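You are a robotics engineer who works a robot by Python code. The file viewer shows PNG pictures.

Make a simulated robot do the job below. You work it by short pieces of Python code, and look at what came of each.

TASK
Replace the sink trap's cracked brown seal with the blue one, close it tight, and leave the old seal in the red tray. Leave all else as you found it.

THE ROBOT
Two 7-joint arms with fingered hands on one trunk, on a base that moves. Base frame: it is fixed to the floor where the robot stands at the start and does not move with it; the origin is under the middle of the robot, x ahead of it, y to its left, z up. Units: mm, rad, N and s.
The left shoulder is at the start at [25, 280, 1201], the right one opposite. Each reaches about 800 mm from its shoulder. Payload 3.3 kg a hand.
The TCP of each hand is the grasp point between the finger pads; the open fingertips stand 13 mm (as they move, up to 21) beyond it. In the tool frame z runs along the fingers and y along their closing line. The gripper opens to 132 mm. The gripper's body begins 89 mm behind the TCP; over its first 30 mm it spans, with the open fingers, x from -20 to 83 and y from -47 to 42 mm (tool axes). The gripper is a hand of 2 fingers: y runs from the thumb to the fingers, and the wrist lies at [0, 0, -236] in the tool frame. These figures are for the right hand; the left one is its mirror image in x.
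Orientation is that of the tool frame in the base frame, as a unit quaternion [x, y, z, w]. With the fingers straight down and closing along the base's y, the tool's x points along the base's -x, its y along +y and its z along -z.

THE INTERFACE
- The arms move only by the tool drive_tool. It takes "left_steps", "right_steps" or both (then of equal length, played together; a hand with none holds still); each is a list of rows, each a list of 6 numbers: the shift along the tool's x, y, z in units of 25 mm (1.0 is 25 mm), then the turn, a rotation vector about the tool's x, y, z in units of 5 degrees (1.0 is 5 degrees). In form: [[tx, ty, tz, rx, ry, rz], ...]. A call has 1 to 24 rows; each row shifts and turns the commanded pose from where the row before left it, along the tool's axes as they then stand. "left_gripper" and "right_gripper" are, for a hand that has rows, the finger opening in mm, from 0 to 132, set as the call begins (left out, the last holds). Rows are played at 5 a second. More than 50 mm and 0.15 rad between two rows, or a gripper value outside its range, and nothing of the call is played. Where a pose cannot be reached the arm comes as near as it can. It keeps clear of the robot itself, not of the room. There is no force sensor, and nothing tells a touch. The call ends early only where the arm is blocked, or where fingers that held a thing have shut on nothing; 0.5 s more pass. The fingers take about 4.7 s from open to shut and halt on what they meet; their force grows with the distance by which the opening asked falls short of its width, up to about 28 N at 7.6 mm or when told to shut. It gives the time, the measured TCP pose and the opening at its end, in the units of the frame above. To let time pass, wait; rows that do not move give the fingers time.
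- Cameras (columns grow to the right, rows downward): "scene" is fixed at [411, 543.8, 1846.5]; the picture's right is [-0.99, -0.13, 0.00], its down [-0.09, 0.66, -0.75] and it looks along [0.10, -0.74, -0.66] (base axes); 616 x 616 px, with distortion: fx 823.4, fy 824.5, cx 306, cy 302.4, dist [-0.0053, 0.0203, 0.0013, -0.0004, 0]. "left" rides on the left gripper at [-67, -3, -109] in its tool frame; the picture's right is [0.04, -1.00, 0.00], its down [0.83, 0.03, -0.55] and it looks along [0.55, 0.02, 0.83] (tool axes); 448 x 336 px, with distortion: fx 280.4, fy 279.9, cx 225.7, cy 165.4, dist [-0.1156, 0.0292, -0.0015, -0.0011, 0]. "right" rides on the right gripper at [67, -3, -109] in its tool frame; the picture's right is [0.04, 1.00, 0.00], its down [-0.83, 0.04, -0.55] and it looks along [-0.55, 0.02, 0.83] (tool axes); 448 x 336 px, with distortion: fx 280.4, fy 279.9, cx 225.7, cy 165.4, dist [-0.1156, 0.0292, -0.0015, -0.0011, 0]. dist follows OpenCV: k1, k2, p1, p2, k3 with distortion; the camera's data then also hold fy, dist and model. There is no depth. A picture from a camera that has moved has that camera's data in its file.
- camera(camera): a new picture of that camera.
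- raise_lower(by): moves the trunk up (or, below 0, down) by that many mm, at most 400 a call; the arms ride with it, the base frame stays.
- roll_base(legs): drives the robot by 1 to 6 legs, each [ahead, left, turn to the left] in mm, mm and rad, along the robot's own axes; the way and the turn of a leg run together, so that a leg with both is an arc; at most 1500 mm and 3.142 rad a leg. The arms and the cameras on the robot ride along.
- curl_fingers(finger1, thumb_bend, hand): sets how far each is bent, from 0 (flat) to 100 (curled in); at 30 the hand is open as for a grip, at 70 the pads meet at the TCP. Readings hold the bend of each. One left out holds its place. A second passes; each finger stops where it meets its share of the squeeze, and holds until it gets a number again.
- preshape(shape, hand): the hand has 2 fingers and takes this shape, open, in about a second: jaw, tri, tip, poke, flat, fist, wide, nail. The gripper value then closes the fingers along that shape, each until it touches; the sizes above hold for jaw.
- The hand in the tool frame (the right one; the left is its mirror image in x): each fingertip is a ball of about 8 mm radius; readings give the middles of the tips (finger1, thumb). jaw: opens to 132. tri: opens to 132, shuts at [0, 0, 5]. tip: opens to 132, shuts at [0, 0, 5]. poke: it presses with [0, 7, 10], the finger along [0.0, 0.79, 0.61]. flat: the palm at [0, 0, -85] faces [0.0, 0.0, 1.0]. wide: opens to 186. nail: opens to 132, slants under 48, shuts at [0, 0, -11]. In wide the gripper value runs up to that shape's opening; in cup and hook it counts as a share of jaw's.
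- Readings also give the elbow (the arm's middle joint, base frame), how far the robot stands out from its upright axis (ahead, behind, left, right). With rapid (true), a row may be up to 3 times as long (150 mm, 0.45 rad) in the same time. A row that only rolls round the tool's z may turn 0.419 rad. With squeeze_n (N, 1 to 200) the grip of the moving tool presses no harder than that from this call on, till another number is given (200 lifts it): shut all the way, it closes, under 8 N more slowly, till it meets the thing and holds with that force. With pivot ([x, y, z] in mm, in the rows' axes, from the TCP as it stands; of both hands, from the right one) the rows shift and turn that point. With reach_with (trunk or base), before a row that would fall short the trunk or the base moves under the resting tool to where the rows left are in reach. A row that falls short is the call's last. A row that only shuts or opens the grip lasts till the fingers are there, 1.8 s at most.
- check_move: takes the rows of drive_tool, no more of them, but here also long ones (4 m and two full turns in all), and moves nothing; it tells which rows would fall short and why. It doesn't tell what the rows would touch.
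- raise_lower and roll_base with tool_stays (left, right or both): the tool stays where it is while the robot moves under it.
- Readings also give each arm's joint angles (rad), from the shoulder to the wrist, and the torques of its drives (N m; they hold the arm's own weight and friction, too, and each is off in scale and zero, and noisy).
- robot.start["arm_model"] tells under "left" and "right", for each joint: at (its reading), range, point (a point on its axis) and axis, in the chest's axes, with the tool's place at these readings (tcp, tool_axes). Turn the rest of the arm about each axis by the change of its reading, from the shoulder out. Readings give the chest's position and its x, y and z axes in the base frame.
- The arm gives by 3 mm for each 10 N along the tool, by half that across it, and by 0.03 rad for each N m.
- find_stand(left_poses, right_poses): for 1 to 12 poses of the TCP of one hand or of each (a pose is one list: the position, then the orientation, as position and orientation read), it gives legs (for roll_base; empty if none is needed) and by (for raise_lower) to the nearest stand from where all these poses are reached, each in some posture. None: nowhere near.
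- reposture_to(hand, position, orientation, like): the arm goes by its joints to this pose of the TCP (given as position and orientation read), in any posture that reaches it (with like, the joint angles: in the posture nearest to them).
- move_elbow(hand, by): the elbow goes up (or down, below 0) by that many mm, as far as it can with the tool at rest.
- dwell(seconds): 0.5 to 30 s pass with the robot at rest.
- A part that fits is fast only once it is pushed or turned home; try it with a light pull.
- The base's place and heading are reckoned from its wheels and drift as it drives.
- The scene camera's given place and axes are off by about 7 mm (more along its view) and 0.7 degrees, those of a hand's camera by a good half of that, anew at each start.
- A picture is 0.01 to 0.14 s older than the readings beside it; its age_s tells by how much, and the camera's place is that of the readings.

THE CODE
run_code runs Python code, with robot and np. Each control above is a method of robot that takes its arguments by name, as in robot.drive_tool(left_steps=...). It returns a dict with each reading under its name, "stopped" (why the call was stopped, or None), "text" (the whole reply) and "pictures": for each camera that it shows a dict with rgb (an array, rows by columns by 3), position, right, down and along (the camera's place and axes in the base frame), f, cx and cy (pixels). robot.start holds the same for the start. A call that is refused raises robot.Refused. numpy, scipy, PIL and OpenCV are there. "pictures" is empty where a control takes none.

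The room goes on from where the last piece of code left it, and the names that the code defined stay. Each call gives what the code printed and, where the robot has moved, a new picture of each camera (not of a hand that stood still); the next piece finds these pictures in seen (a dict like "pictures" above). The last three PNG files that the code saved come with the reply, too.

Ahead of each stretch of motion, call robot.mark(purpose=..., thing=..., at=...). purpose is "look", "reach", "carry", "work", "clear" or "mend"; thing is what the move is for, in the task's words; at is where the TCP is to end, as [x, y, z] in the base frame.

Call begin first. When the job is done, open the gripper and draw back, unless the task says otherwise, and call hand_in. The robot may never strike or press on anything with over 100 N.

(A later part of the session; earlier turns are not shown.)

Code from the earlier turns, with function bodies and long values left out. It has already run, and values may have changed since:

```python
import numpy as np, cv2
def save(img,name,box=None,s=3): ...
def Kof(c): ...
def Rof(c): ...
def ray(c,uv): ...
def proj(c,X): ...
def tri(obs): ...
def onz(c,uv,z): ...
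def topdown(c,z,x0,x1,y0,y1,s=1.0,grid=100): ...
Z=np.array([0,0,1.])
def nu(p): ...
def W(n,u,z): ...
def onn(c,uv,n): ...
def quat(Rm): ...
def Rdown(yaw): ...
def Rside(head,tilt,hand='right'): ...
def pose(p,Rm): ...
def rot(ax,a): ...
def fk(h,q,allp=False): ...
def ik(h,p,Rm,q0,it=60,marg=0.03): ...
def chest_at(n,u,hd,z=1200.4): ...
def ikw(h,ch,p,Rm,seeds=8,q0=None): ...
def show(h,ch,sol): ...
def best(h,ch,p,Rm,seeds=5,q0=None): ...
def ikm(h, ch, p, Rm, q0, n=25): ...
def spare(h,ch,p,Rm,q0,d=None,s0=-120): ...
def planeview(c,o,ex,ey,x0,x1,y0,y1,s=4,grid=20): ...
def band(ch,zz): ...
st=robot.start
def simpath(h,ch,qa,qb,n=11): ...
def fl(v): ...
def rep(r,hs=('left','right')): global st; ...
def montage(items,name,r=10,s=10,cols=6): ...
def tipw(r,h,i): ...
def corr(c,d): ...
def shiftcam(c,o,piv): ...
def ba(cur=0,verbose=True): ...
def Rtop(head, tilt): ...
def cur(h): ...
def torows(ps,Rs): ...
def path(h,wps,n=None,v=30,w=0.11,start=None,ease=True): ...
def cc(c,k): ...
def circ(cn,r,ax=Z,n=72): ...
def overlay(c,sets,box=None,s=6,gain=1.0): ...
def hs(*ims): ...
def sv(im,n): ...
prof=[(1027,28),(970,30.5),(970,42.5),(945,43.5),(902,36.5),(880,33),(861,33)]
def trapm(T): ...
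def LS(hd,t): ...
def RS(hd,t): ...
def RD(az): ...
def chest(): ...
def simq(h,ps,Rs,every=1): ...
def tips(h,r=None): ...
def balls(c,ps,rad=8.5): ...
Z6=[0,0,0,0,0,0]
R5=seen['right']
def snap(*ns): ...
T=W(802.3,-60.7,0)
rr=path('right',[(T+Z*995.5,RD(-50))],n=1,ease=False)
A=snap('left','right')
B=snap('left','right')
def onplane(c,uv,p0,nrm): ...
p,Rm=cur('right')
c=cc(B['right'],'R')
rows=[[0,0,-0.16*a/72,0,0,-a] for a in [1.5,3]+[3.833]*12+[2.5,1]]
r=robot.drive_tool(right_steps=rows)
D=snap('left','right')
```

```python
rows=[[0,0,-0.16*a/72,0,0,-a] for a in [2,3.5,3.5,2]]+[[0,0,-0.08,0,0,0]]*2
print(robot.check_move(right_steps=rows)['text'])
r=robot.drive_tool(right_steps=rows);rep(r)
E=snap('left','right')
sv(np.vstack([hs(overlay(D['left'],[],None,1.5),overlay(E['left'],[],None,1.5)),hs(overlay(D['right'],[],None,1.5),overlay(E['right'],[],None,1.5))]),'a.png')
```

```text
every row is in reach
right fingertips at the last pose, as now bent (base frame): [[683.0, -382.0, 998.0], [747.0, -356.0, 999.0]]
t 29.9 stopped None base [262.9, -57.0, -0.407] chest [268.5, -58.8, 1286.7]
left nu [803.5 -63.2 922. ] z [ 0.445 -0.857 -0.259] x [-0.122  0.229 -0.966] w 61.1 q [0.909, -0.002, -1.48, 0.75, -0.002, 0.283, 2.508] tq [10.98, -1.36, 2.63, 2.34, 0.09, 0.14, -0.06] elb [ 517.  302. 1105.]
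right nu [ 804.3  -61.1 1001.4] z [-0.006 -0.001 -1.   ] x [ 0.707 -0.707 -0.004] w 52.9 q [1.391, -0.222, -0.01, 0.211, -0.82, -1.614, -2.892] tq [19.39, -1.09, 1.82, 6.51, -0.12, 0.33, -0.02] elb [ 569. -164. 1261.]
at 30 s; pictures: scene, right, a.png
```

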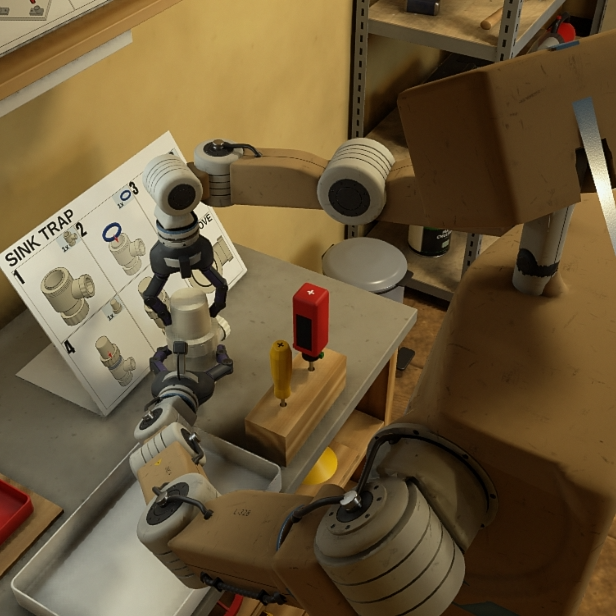

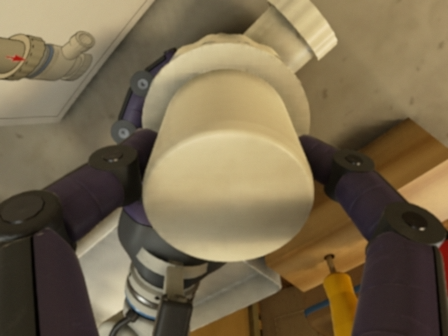

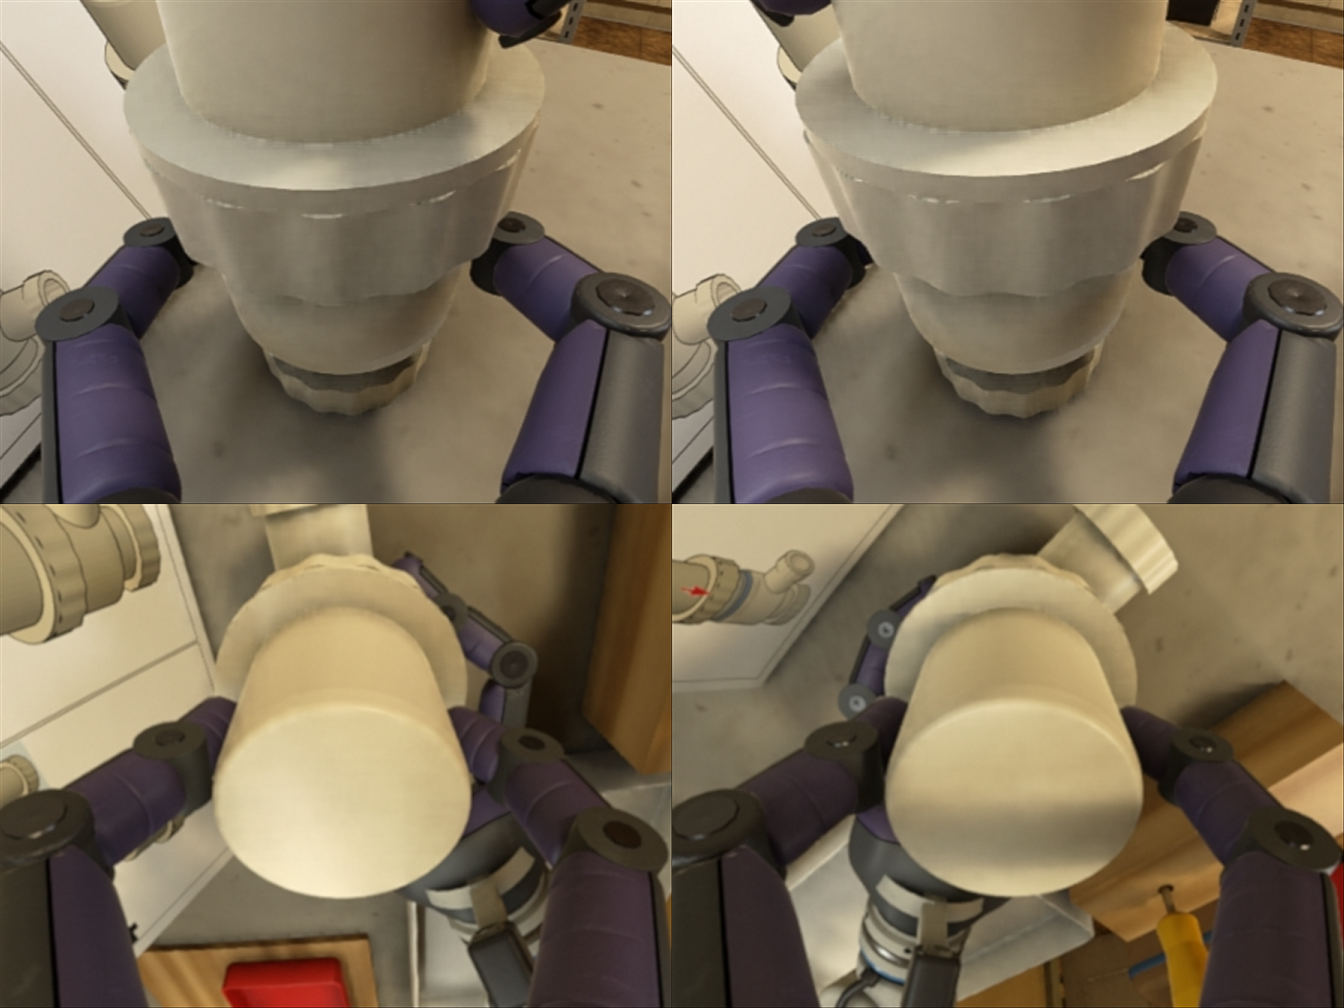

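```python
robot.mark(purpose='reach',thing="sink trap's cup",at=fl(T+Z*998))
back=[[0,0,0.16,0,0,0],Z6,Z6]+[[0,0,0,0,0,a] for a in [1.5,3.5]+[4.6]*14+[3.2,1.4]]
print(sum(b[5] for b in back)*5,robot.check_move(right_steps=back)['text'])
r=robot.drive_tool(right_steps=back,right_gripper=69);rep(r)
F=snap('left','right')
sv(hs(overlay(cc(F['left'],'L'),trapm(T),None,1.5),overlay(cc(F['right'],'R'),trapm(T+Z*4),None,1.5)),'a.png')
```

```text
370.0 every row is in reach
right fingertips at the last pose, as now bent (base frame): [[681.0, -376.0, 994.0], [748.0, -362.0, 995.0]]
t 34.5 stopped None base [262.9, -57.0, -0.407] chest [268.3, -58.3, 1285.7]
left nu [802.6 -62.4 919. ] z [ 0.443 -0.857 -0.263] x [-0.122  0.233 -0.965] w 61.1 q [0.909, -0.003, -1.482, 0.749, -0.003, 0.283, 2.506] tq [13.63, -2.95, 4.7, 2.79, 1.84, 0.72, 0.0] elb [ 519.  302. 1107.]
right nu [803.  -60.  998.8] z [-0.002 -0.001 -1.   ] x [ 0.574 -0.819 -0.   ] w 69.0 q [1.143, -0.302, -0.251, 0.688, 0.37, -1.861, 2.55] tq [14.94, -1.59, 0.84, 4.9, 0.02, 0.12, 0.01] elb [ 546. -138. 1194.]
at 34 s; pictures: scene, right, a.png
```

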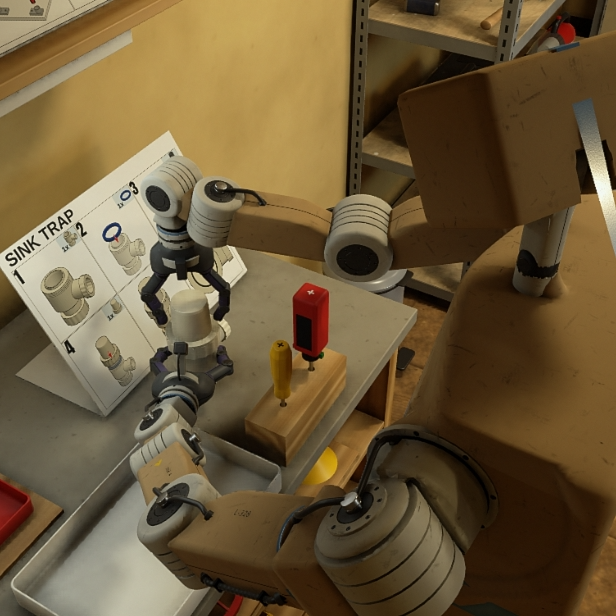

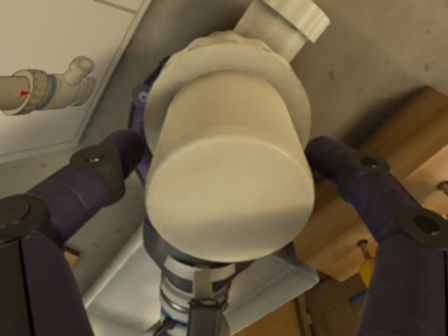

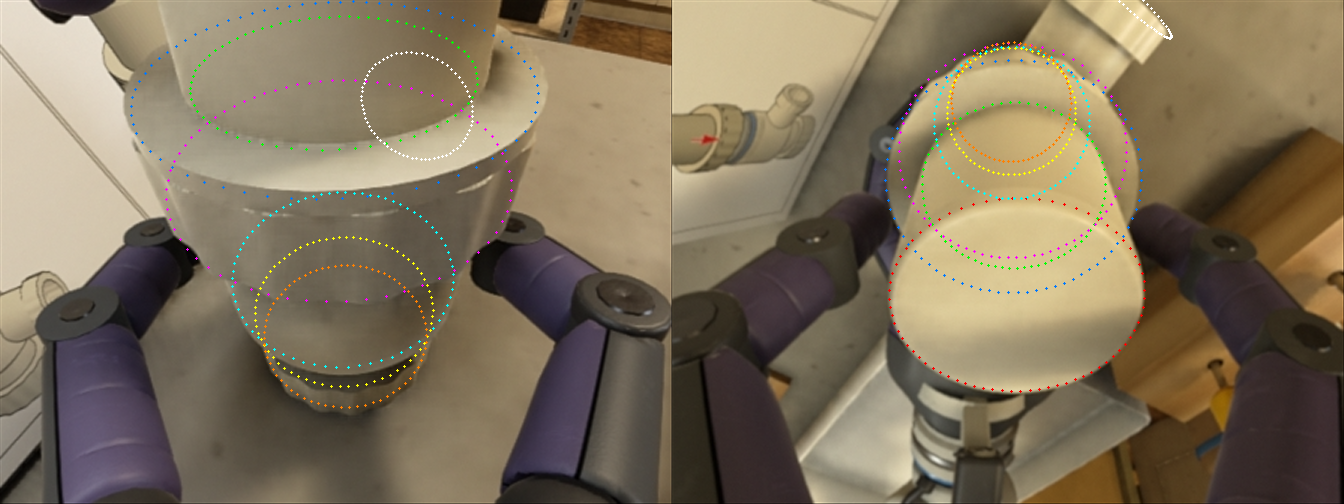

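```python
robot.mark(purpose='work',thing="sink trap's cup",at=fl(T+Z*1004))
rows=[Z6]*5+[[0,0,-0.3*a/72,0,0,-a] for a in [1.5,3]+[3.9]*10+[2.5,1]]+[[0,0,-0.08,0,0,0]]
r=robot.drive_tool(right_steps=rows,right_gripper=0);rep(r)
G=snap('left','right')
sv(np.vstack([hs(overlay(F['left'],[],None,1.5),overlay(G['left'],[],None,1.5)),hs(overlay(F['right'],[],None,1.5),overlay(G['right'],[],None,1.5))]),'a.png')
```

```text
t 39.6 stopped None base [262.9, -57.0, -0.407] chest [271.4, -59.6, 1285.5]
left nu [805.  -62.9 920.7] z [ 0.443 -0.859 -0.257] x [-0.125  0.225 -0.966] w 61.1 q [0.909, -0.005, -1.478, 0.742, -0.003, 0.288, 2.512] tq [11.1, -2.7, 2.65, 3.03, 0.37, 0.6, -0.28] elb [ 516.  301. 1110.]
right nu [ 801.1  -60.3 1003.8] z [-0.004 -0.003 -1.   ] x [-1.    -0.009  0.004] w 53.9 q [1.368, -0.225, 0.012, 0.264, -0.845, -1.656, -0.52] tq [19.12, -0.1, 1.91, 6.26, -0.03, 0.27, -0.04] elb [ 568. -164. 1256.]
at 40 s; pictures: scene, right, a.png
```

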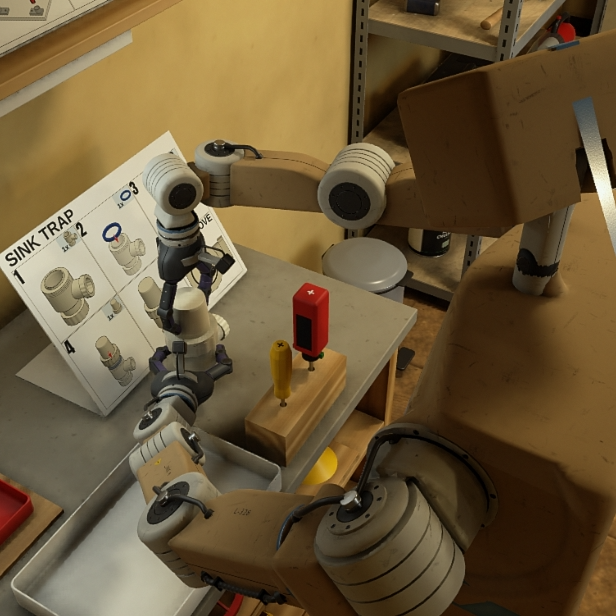

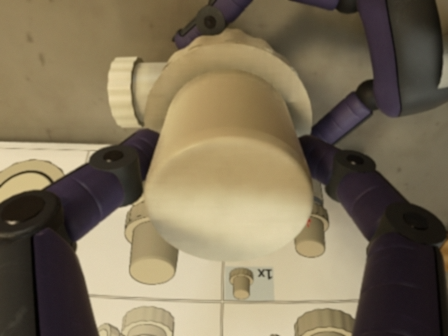

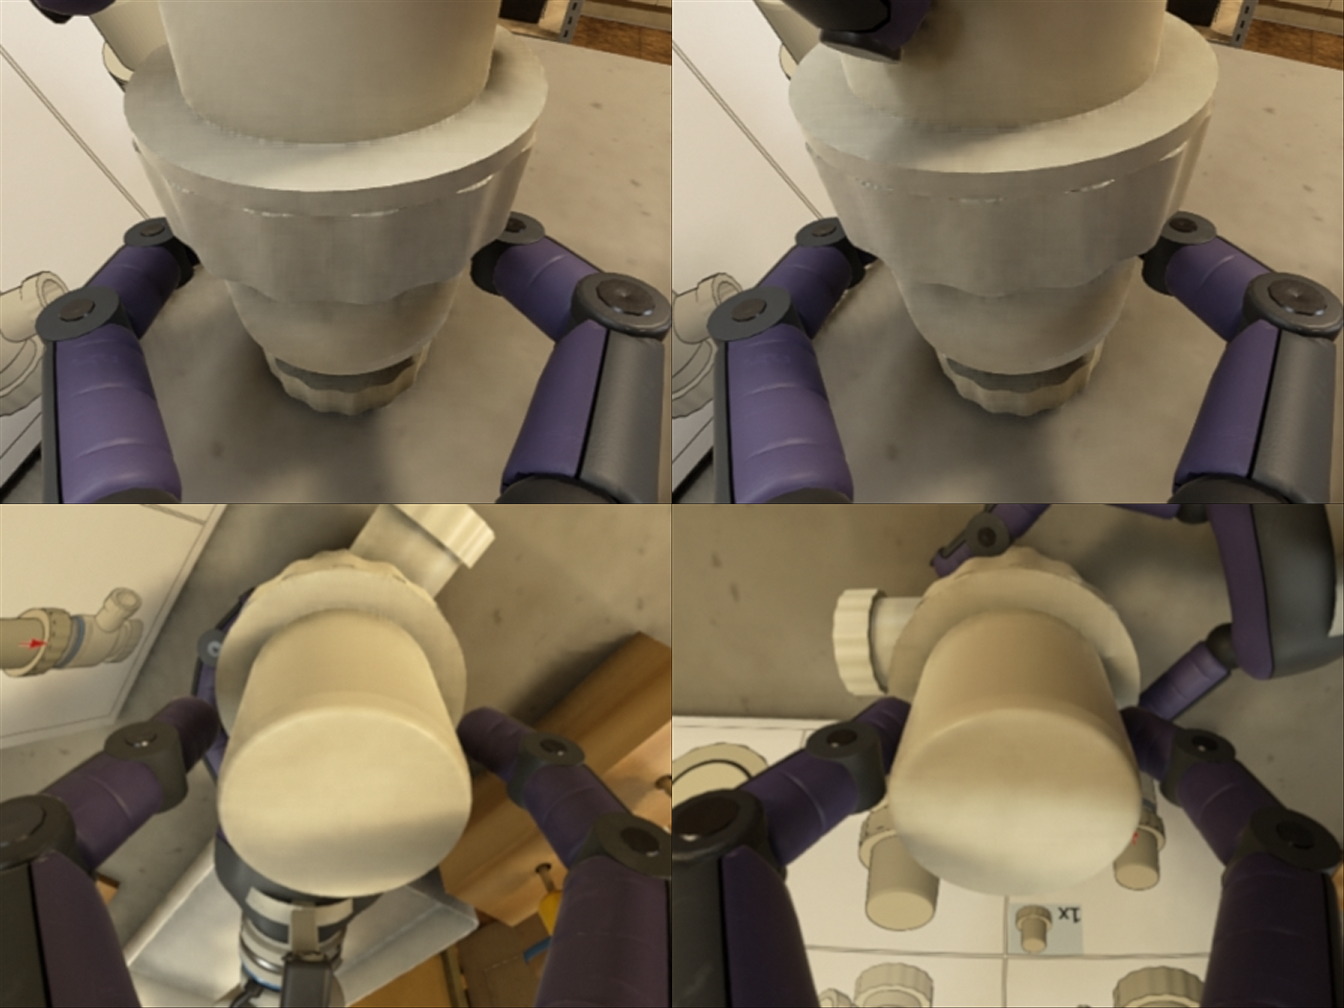

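```python
rows=[[0,0,-0.16*a/72,0,0,-a] for a in [1.5,3]+[3.8]*5+[2.5,1]]
r=robot.drive_tool(right_steps=rows);rep(r)
H=snap('left','right')
sv(np.vstack([hs(overlay(G['left'],[],None,1.5),overlay(H['left'],[],None,1.5)),hs(overlay(G['right'],[],None,1.5),overlay(H['right'],[],None,1.5))]),'a.png')
```

```text
t 41.8 stopped None base [262.9, -57.0, -0.407] chest [271.3, -59.7, 1285.6]
left nu [803.3 -62.8 921. ] z [ 0.444 -0.858 -0.259] x [-0.116  0.231 -0.966] w 61.0 q [0.909, -0.003, -1.48, 0.752, 0.0, 0.281, 2.505] tq [10.52, -0.97, 2.83, 0.64, 0.44, -0.28, 0.0] elb [ 517.  305. 1110.]
right nu [ 803.1  -60.5 1004.5] z [-0.002  0.    -1.   ] x [ 0.706 -0.708 -0.002] w 53.9 q [1.382, -0.222, 0.012, 0.241, -0.853, -1.644, -2.859] tq [19.58, -1.06, 1.68, 5.54, -0.12, -0.2, -0.09] elb [ 570. -167. 1259.]
at 42 s; pictures: scene, right, a.png
```

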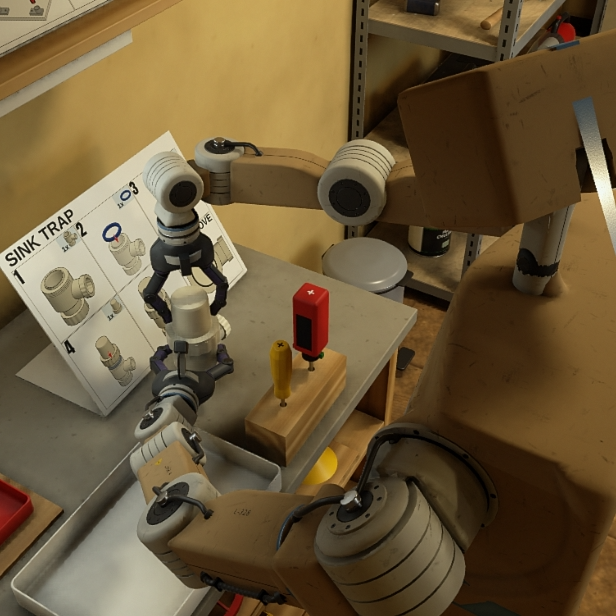

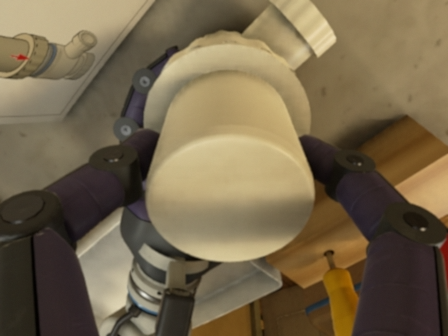

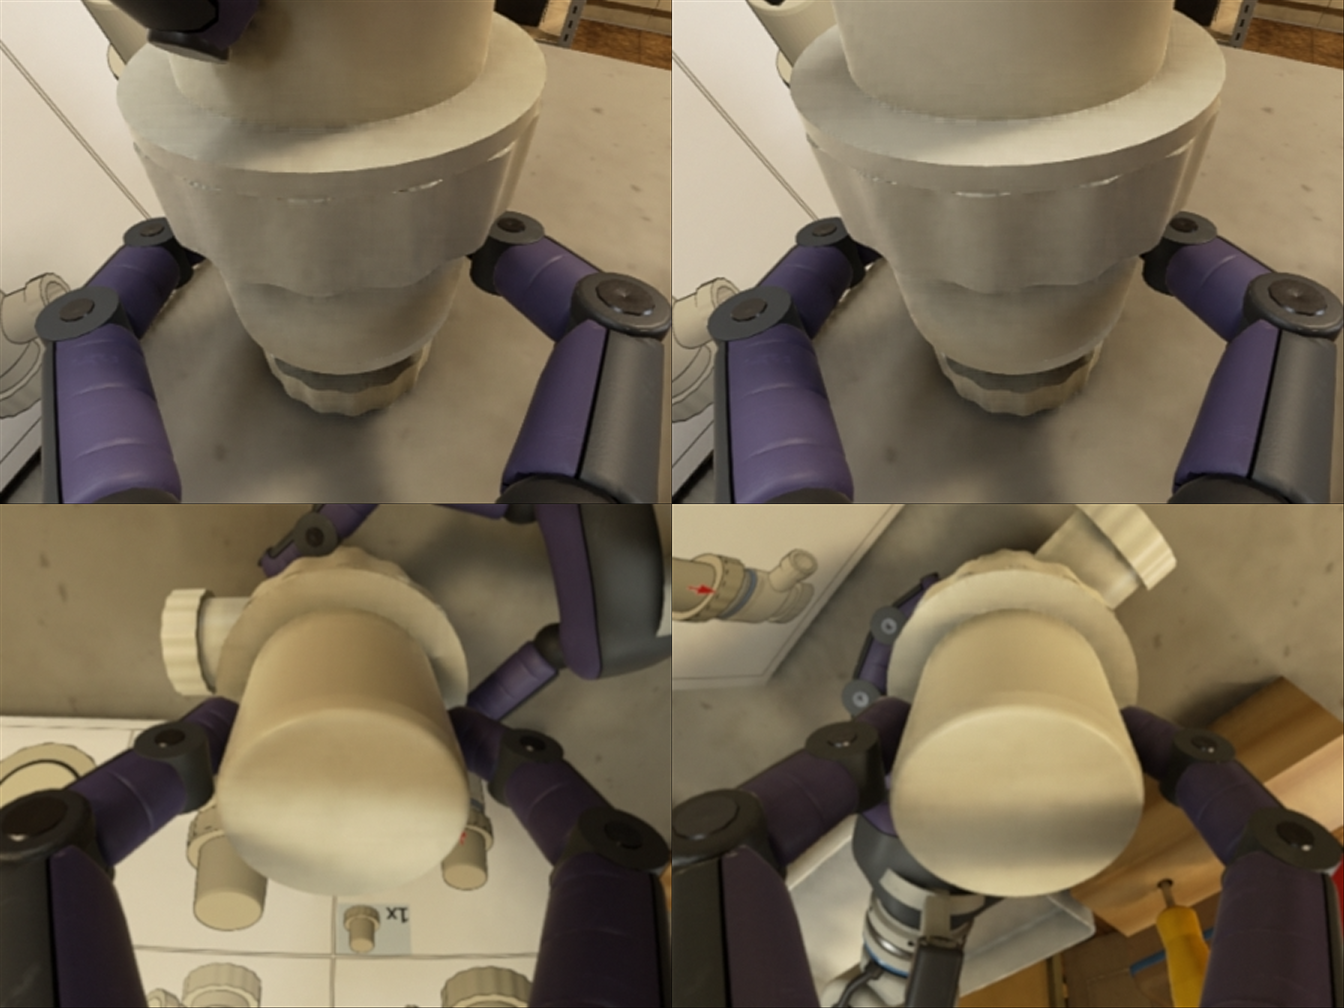

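```python
robot.mark(purpose='reach',thing="sink trap's cup",at=fl(T+Z*1001))
back=[[0,0,0.21,0,0,0],Z6,Z6]+[[0,0,0,0,0,a] for a in [1.5,3.5]+[4.6]*14+[3.2,1.4]]
r=robot.drive_tool(right_steps=back,right_gripper=69);rep(r)
F2=snap('left','right')
robot.mark(purpose='work',thing="sink trap's cup",at=fl(T+Z*1007))
rows=[Z6]*5+[[0,0,-0.3*a/72,0,0,-a] for a in [1.5,3]+[3.9]*10+[2.5,1]]+[[0,0,-0.06,0,0,0]]
r=robot.drive_tool(right_steps=rows,right_gripper=0);rep(r)
G2=snap('left','right')
sv(np.vstack([hs(overlay(F2['left'],[],None,1.5),overlay(G2['left'],[],None,1.5)),hs(overlay(F2['right'],[],None,1.5),overlay(G2['right'],[],None,1.5))]),'a.png')
```

```text
t 46.3 stopped None base [262.9, -57.0, -0.407] chest [271.1, -59.3, 1285.8]
left nu [802.1 -62.3 919.4] z [ 0.443 -0.858 -0.261] x [-0.119  0.232 -0.965] w 61.1 q [0.908, -0.007, -1.482, 0.738, -0.002, 0.29, 2.506] tq [13.59, -2.61, 4.26, 3.22, 1.6, 0.79, 0.01] elb [ 517.  304. 1106.]
right nu [ 802.7  -59.6 1002.2] z [-0.007 -0.002 -1.   ] x [ 0.576 -0.817 -0.002] w 69.2 q [1.147, -0.302, -0.248, 0.688, 0.349, -1.864, 2.564] tq [15.34, -2.44, 1.32, 4.53, 0.01, 0.22, -0.08] elb [ 549. -136. 1196.]
t 51.4 stopped None base [262.9, -57.0, -0.407] chest [271.4, -59.5, 1286.0]
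left nu [803.4 -62.2 920. ] z [ 0.444 -0.858 -0.258] x [-0.126  0.226 -0.966] w 61.5 q [0.909, -0.007, -1.478, 0.738, -0.003, 0.29, 2.512] tq [10.6, -2.02, 2.32, 2.75, 0.12, 0.43, -0.27] elb [ 515.  301. 1106.]
right nu [ 803.1  -59.6 1005.6] z [-0.002 -0.002 -1.   ] x [-1.    -0.011  0.002] w 53.1 q [1.368, -0.227, 0.021, 0.269, -0.845, -1.665, -0.524] tq [19.72, -0.57, 1.53, 6.36, -0.01, 0.43, -0.12] elb [ 566. -163. 1254.]
at 51 s; pictures: scene, right, a.png
```

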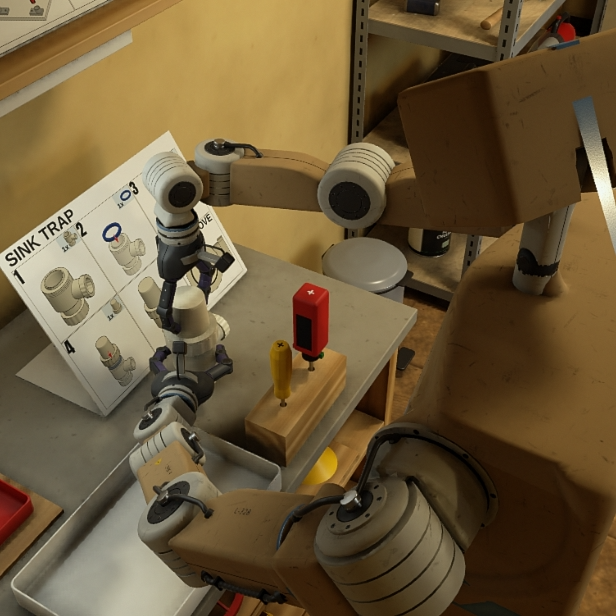

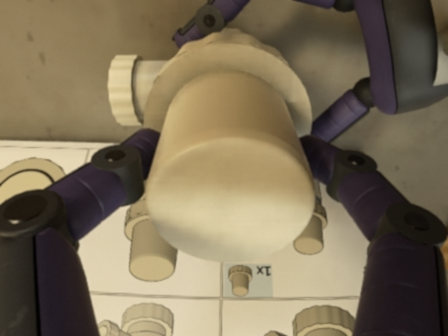

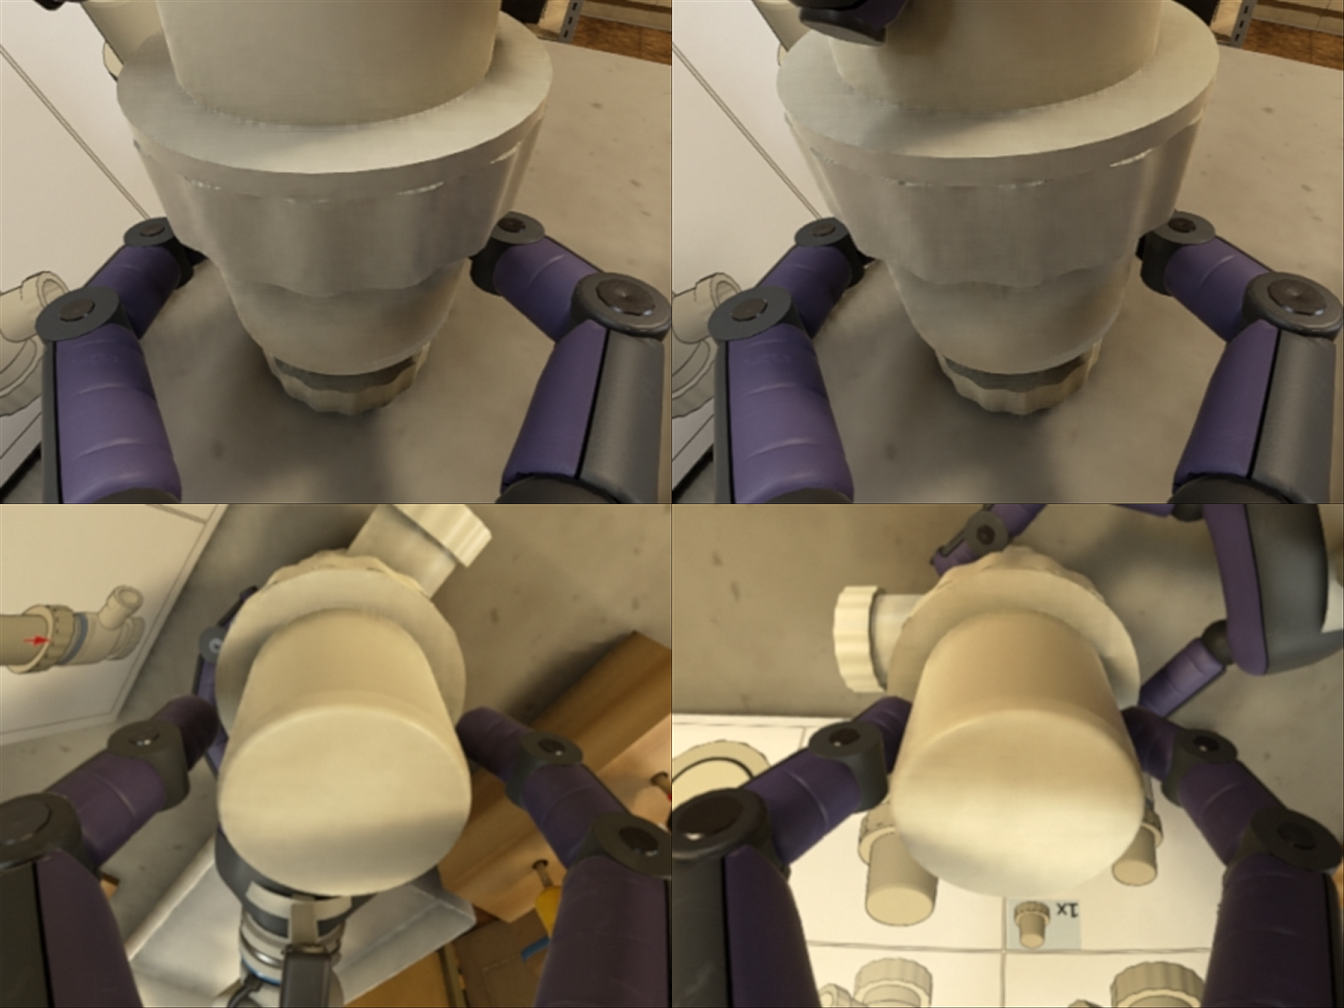

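```python
rows=[[0,0,-0.14*a/72,0,0,-a] for a in [1.5,3]+[3.8]*5+[2.5,1]]
r=robot.drive_tool(right_steps=rows);rep(r)
H2=snap('left','right')
sv(np.vstack([hs(overlay(G2['left'],[],None,1.5),overlay(H2['left'],[],None,1.5)),hs(overlay(G2['right'],[],None,1.5),overlay(H2['right'],[],None,1.5))]),'a.png')
```

```text
t 54.1 stopped None base [262.9, -57.0, -0.407] chest [271.1, -59.5, 1285.0]
left nu [801.8 -63.2 919.1] z [ 0.446 -0.856 -0.262] x [-0.121  0.233 -0.965] w 61.1 q [0.909, -0.005, -1.482, 0.745, -0.002, 0.284, 2.506] tq [13.44, -2.37, 4.4, 2.65, 1.58, 0.47, 0.03] elb [ 515.  302. 1109.]
right nu [ 802.1  -60.7 1009.6] z [-0.002 -0.008 -1.   ] x [ 0.709 -0.705  0.004] w 53.1 q [1.388, -0.229, 0.019, 0.248, -0.845, -1.663, -2.868] tq [15.69, -0.62, 1.31, 4.94, -0.12, 0.13, 0.0] elb [ 568. -163. 1260.]
at 54 s; pictures: scene, right, a.png
```

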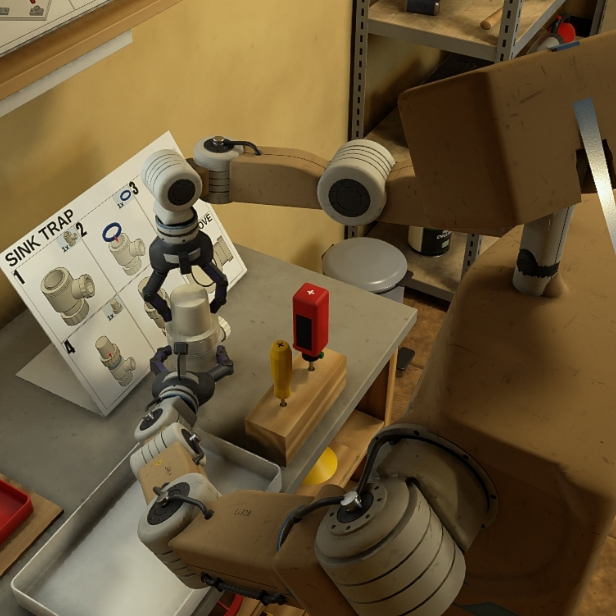

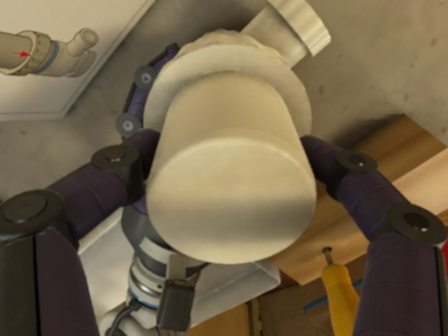

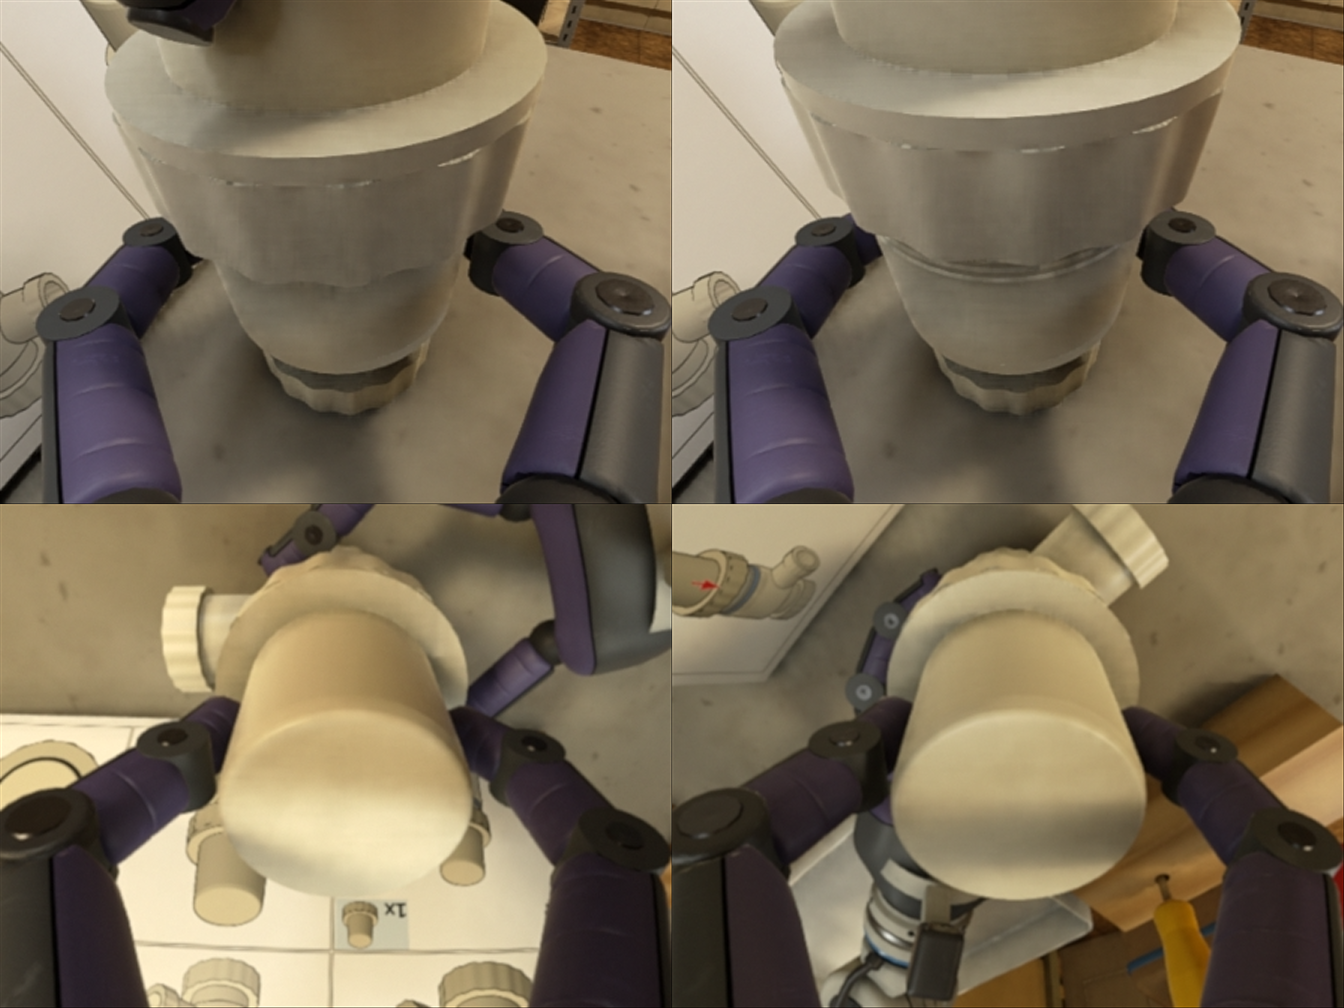

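```python
stfree=st
rr=path('right',[(cur('right')[0]+Z*75,RD(-55))],n=8)
print(robot.check_move(right_steps=rr)['text'])
PK=W(770,-255,0)
robot.mark(purpose='carry',thing="sink trap's cup",at=fl(PK+Z*911))
r=robot.drive_tool(right_steps=rr);rep(r)
I=snap('left','right','scene')
sv(overlay(cc(I['left'],'L'),[],None,3),'a.png');sv(overlay(cc(I['scene'],'S'),[circ(T+Z*z,15) for z in (1000,1020)],(130,220,250,400),6,1.3),'b.png')
```

```text
every row is in reach
right fingertips at the last pose, as now bent (base frame): [[680.0, -376.0, 1080.0], [747.0, -362.0, 1081.0]]
t 56.1 stopped None base [262.9, -57.0, -0.407] chest [271.2, -59.5, 1285.0]
left nu [801.9 -63.2 919.1] z [ 0.443 -0.858 -0.261] x [-0.119  0.232 -0.965] w 61.1 q [0.909, -0.005, -1.482, 0.745, -0.002, 0.284, 2.506] tq [13.49, -2.63, 4.51, 2.85, 1.59, 0.66, 0.06] elb [ 515.  302. 1109.]
right nu [ 802.9  -60.9 1085.3] z [-0.001  0.002 -1.   ] x [ 0.57  -0.821 -0.003] w 53.1 q [1.559, -0.232, 0.173, 0.173, -0.874, -1.799, -2.662] tq [16.21, 0.4, 1.11, 4.3, 0.03, 0.11, -0.07] elb [ 569. -168. 1306.]
at 56 s; pictures: scene, right, a.png, b.png
```

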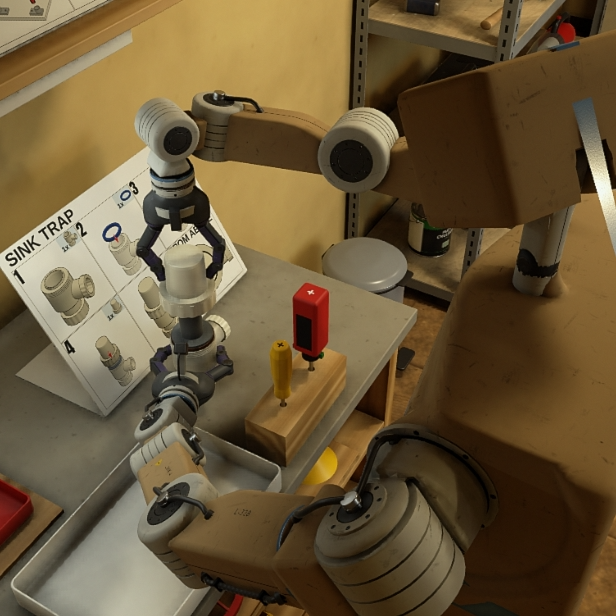

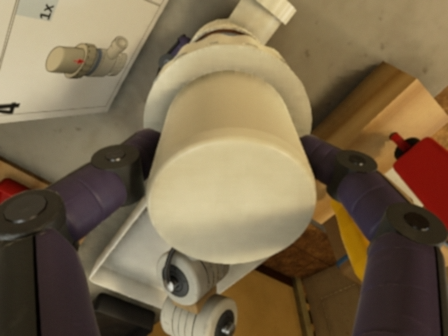

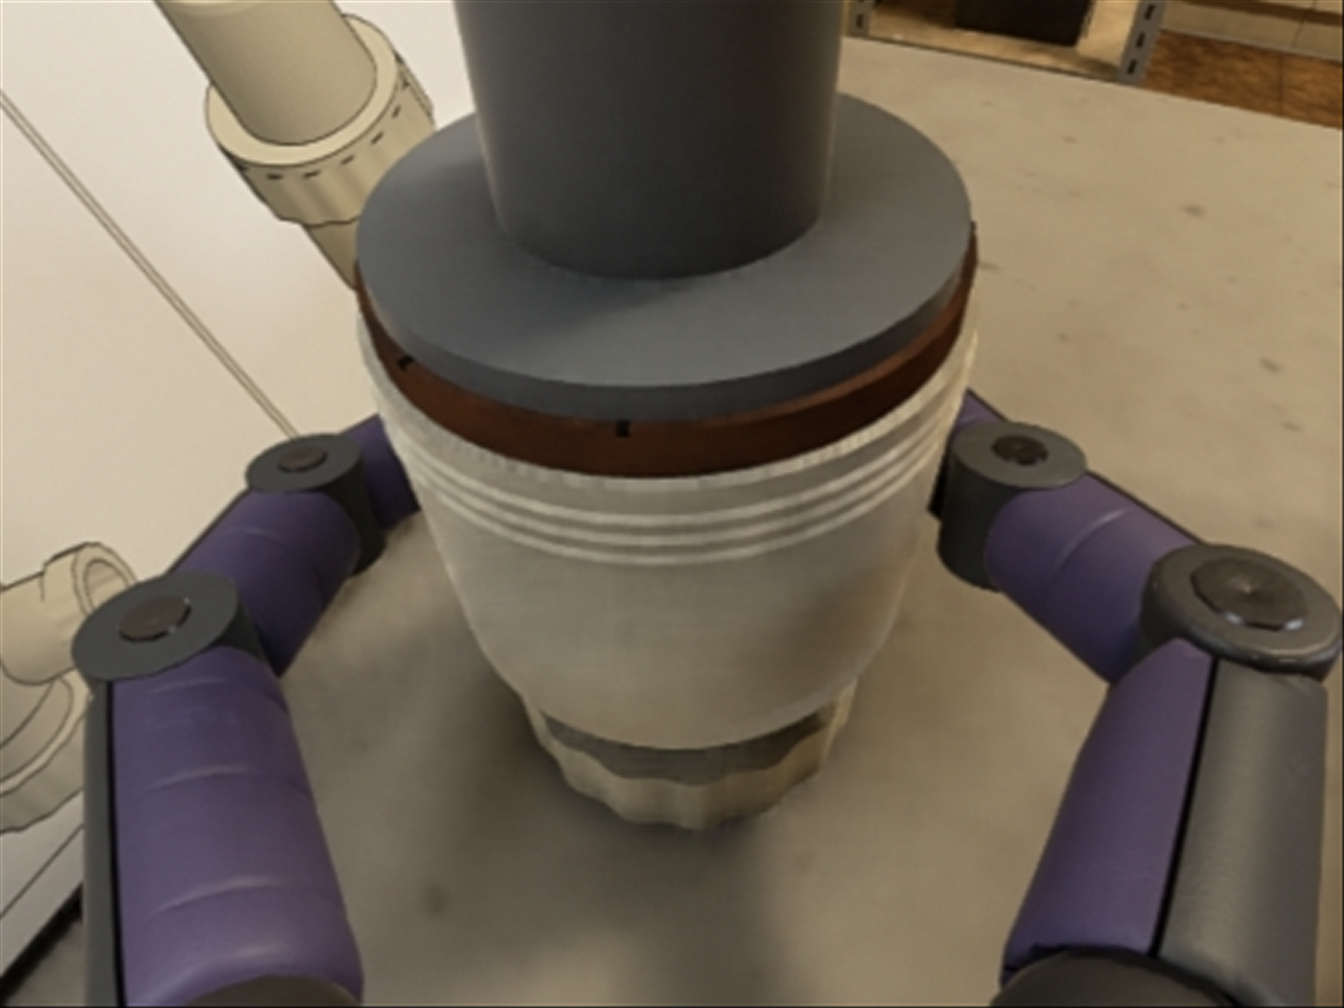

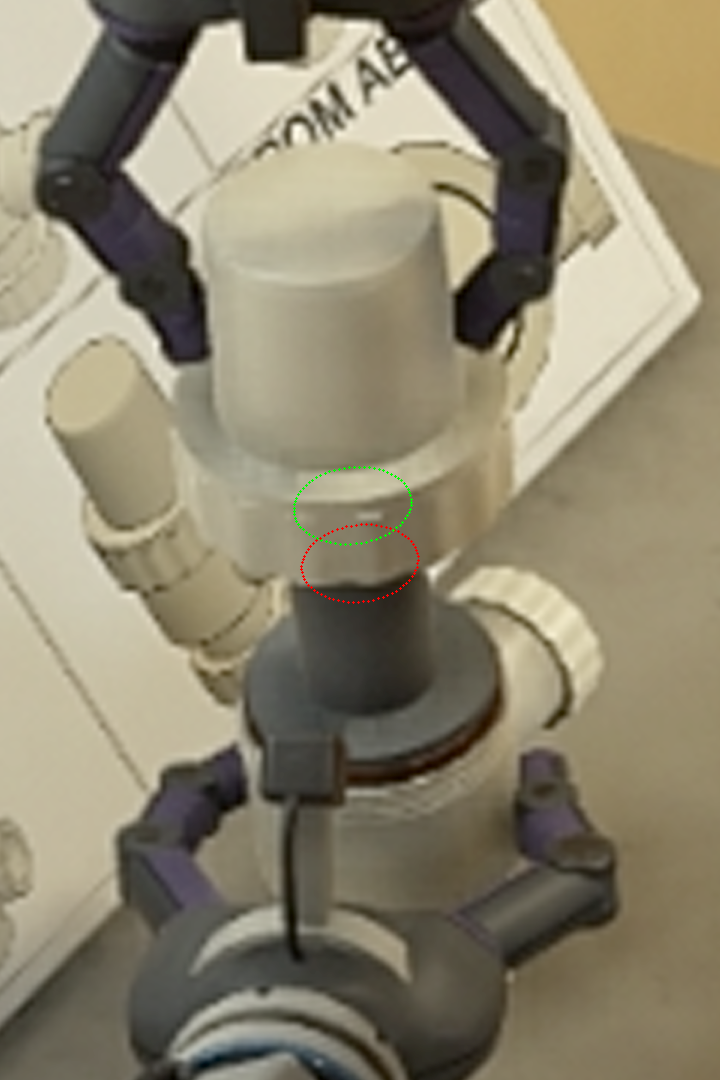

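```python
PK=W(788,-245,0)
rr=path('right',[(W(808,-150,1075),RD(-65)),(W(795,-236,1000),RD(-75)),(PK+Z*935,RD(-75))],n=11)
rr+=[[0,0,0.5,0,0,0],[0,0,0.3,0,0,0],[0,0,0.14,0,0,0]]
print(robot.check_move(right_steps=rr)['text']);print(np.array([nu(p) for p in path.last[0]]).round())
r=robot.drive_tool(right_steps=rr);rep(r)
J=snap('left','right','scene')
def cupm(p): return [circ(p+Z*(z-995.5),r) for z,r in prof[:4]]
sv(overlay(cc(J['right'],'R'),cupm(cur('right')[0]),None,2),'a.png');sv(overlay(cc(J['scene'],'S'),[circ(T+Z*z,17.5) for z in (1000,1020)]+cupm(cur('right')[0]),(140,220,300,400),6,1.3),'b.png')
```

```text
every row is in reach
right fingertips at the last pose, as now bent (base frame): [[594.0, -527.0, 906.0], [663.0, -537.0, 907.0]]
[[ 803.  -61. 1085.]
 [ 805.  -76. 1085.]
 [ 807. -106. 1083.]
 [ 808. -133. 1078.]
 [ 808. -158. 1073.]
 [ 806. -184. 1060.]
 [ 802. -209. 1040.]
 [ 798. -228. 1018.]
 [ 794. -237.  994.]
 [ 791. -243.  968.]
 [ 789. -245.  946.]
 [ 788. -245.  935.]]
t 59.3 stopped None base [262.9, -57.0, -0.407] chest [268.1, -59.6, 1285.8]
left nu [802.4 -64.1 920.2] z [ 0.445 -0.856 -0.263] x [-0.12   0.234 -0.965] w 61.1 q [0.909, -0.003, -1.482, 0.747, -0.002, 0.283, 2.506] tq [13.73, -2.06, 4.48, 2.98, 1.41, 0.54, 0.05] elb [ 516.  302. 1108.]
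right nu [ 788.6 -244.9  912.8] z [-0.002  0.001 -1.   ] x [ 0.261 -0.965 -0.001] w 53.1 q [1.115, 0.15, 0.065, 0.456, -1.241, -1.559, -2.332] tq [14.13, 1.07, 1.37, 3.47, -0.14, 0.31, 0.01] elb [ 556. -273. 1182.]
at 59 s; pictures: scene, right, a.png, b.png
```

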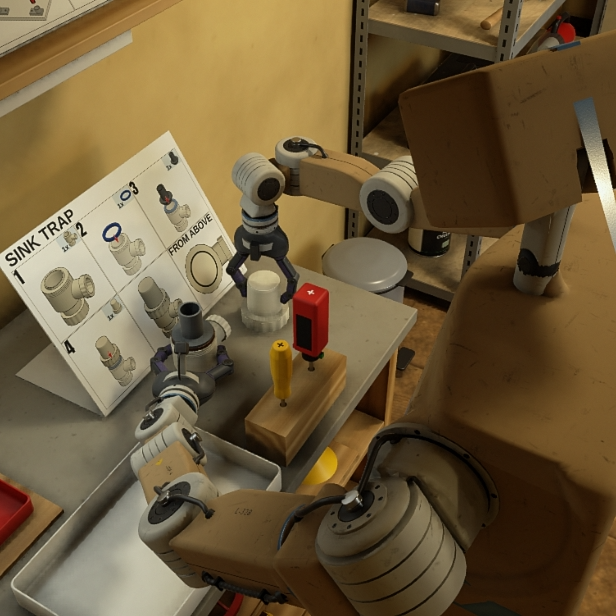

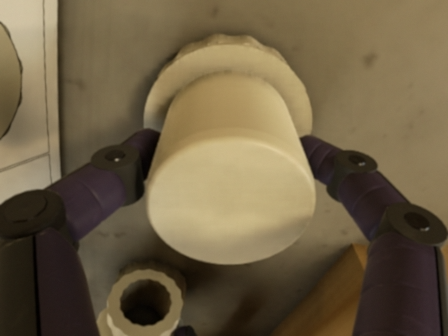

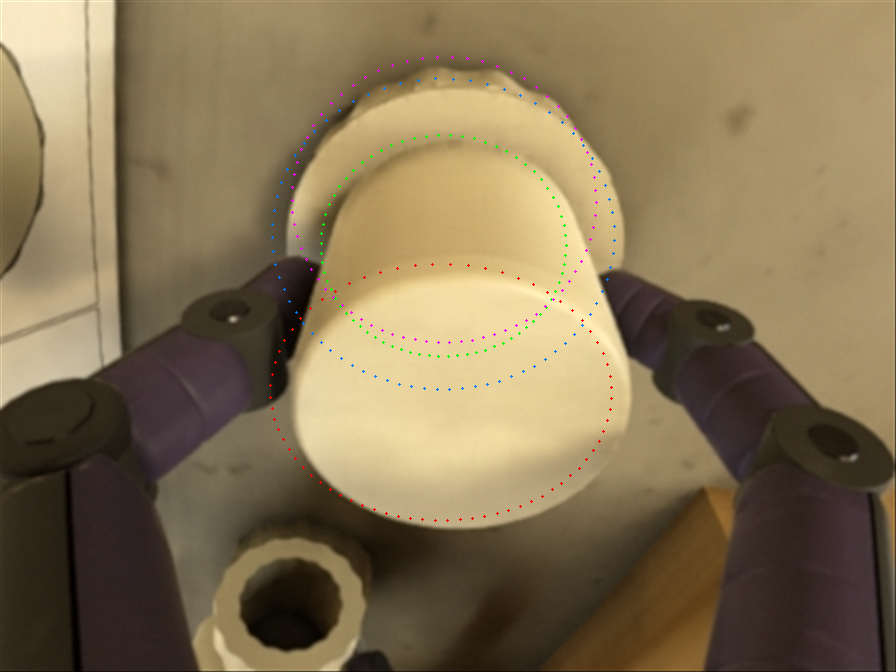

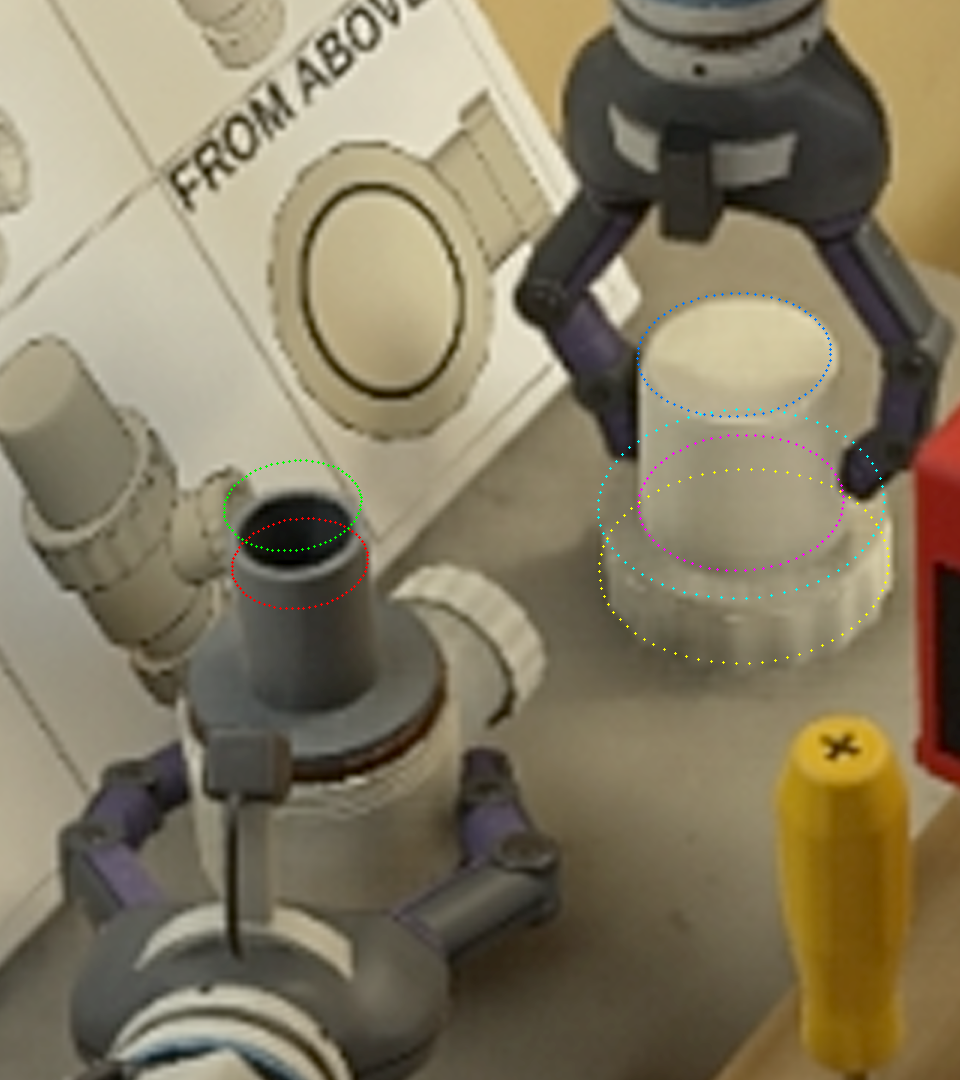

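```python
stpark=st
robot.mark(purpose='clear',thing="sink trap's cup",at=fl(PK+Z*980))
p0,R0_=cur('right')
r=robot.drive_tool(right_steps=[[0,0,0.03,0,0,0],Z6,Z6],right_gripper=70);rep(r,['right'])
K0=snap('right')
rr=path('right',[(p0+Z*65,R0_),(W(800,-185,1035),RD(-110)),(W(803,-95,1048),RD(-155)),(T+Z*1035,RD(-180))],w=0.135)
print(len(rr),np.abs(np.array(rr)[:,3:]).max(),robot.check_move(right_steps=rr)['text'])
robot.mark(purpose='reach',thing="sink trap's insert",at=fl(T+Z*992))
r=robot.drive_tool(right_steps=rr);rep(r)
K=snap('left','right','scene')
iprof=[(1010,17.5),(966,17.5),(966,32.5),(963,33.5),(958,35.5)]
def insm(T): return [circ(T+Z*z,r) for z,r in iprof]
sv(overlay(cc(K['right'],'R'),insm(T),(120,0,340,200),5,1.3),'a.png');sv(overlay(cc(K['left'],'L'),insm(T)+[circ(T+Z*902,35.5)],(90,0,360,290),4),'b.png')
```

```text
t 61.4 stopped None base [262.9, -57.0, -0.407] chest [268.2, -59.7, 1285.8]
right nu [ 788.2 -244.6  910.8] z [-0.002  0.001 -1.   ] x [ 0.261 -0.965 -0.001] w 70.6 q [1.114, 0.148, 0.058, 0.456, -1.232, -1.552, -2.337] tq [15.26, 0.85, 1.31, 4.11, -0.01, 0.18, -0.04] elb [ 556. -272. 1181.]
18 1.474818746227929 every row is in reach
right fingertips at the last pose, as now bent (base frame): [[731.0, -328.0, 1030.0], [697.0, -409.0, 1030.0]]
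t 66.0 stopped None base [262.9, -57.0, -0.407] chest [270.2, -58.8, 1284.3]
left nu [802.4 -64.1 920. ] z [ 0.442 -0.858 -0.262] x [-0.12   0.233 -0.965] w 61.1 q [0.909, -0.005, -1.482, 0.744, -0.002, 0.286, 2.506] tq [13.38, -2.08, 4.4, 3.09, 1.58, 0.66, 0.04] elb [ 516.  298. 1108.]
right nu [ 802.3  -59.8 1035. ] z [ 0.002  0.    -1.   ] x [-1.    -0.003 -0.002] w 70.3 q [1.415, -0.234, 0.103, 0.278, -0.908, -1.751, -0.464] tq [15.5, -0.1, 1.42, 4.65, -0.05, 0.09, -0.04] elb [ 569. -165. 1269.]
at 66 s; pictures: scene, right, a.png, b.png
```

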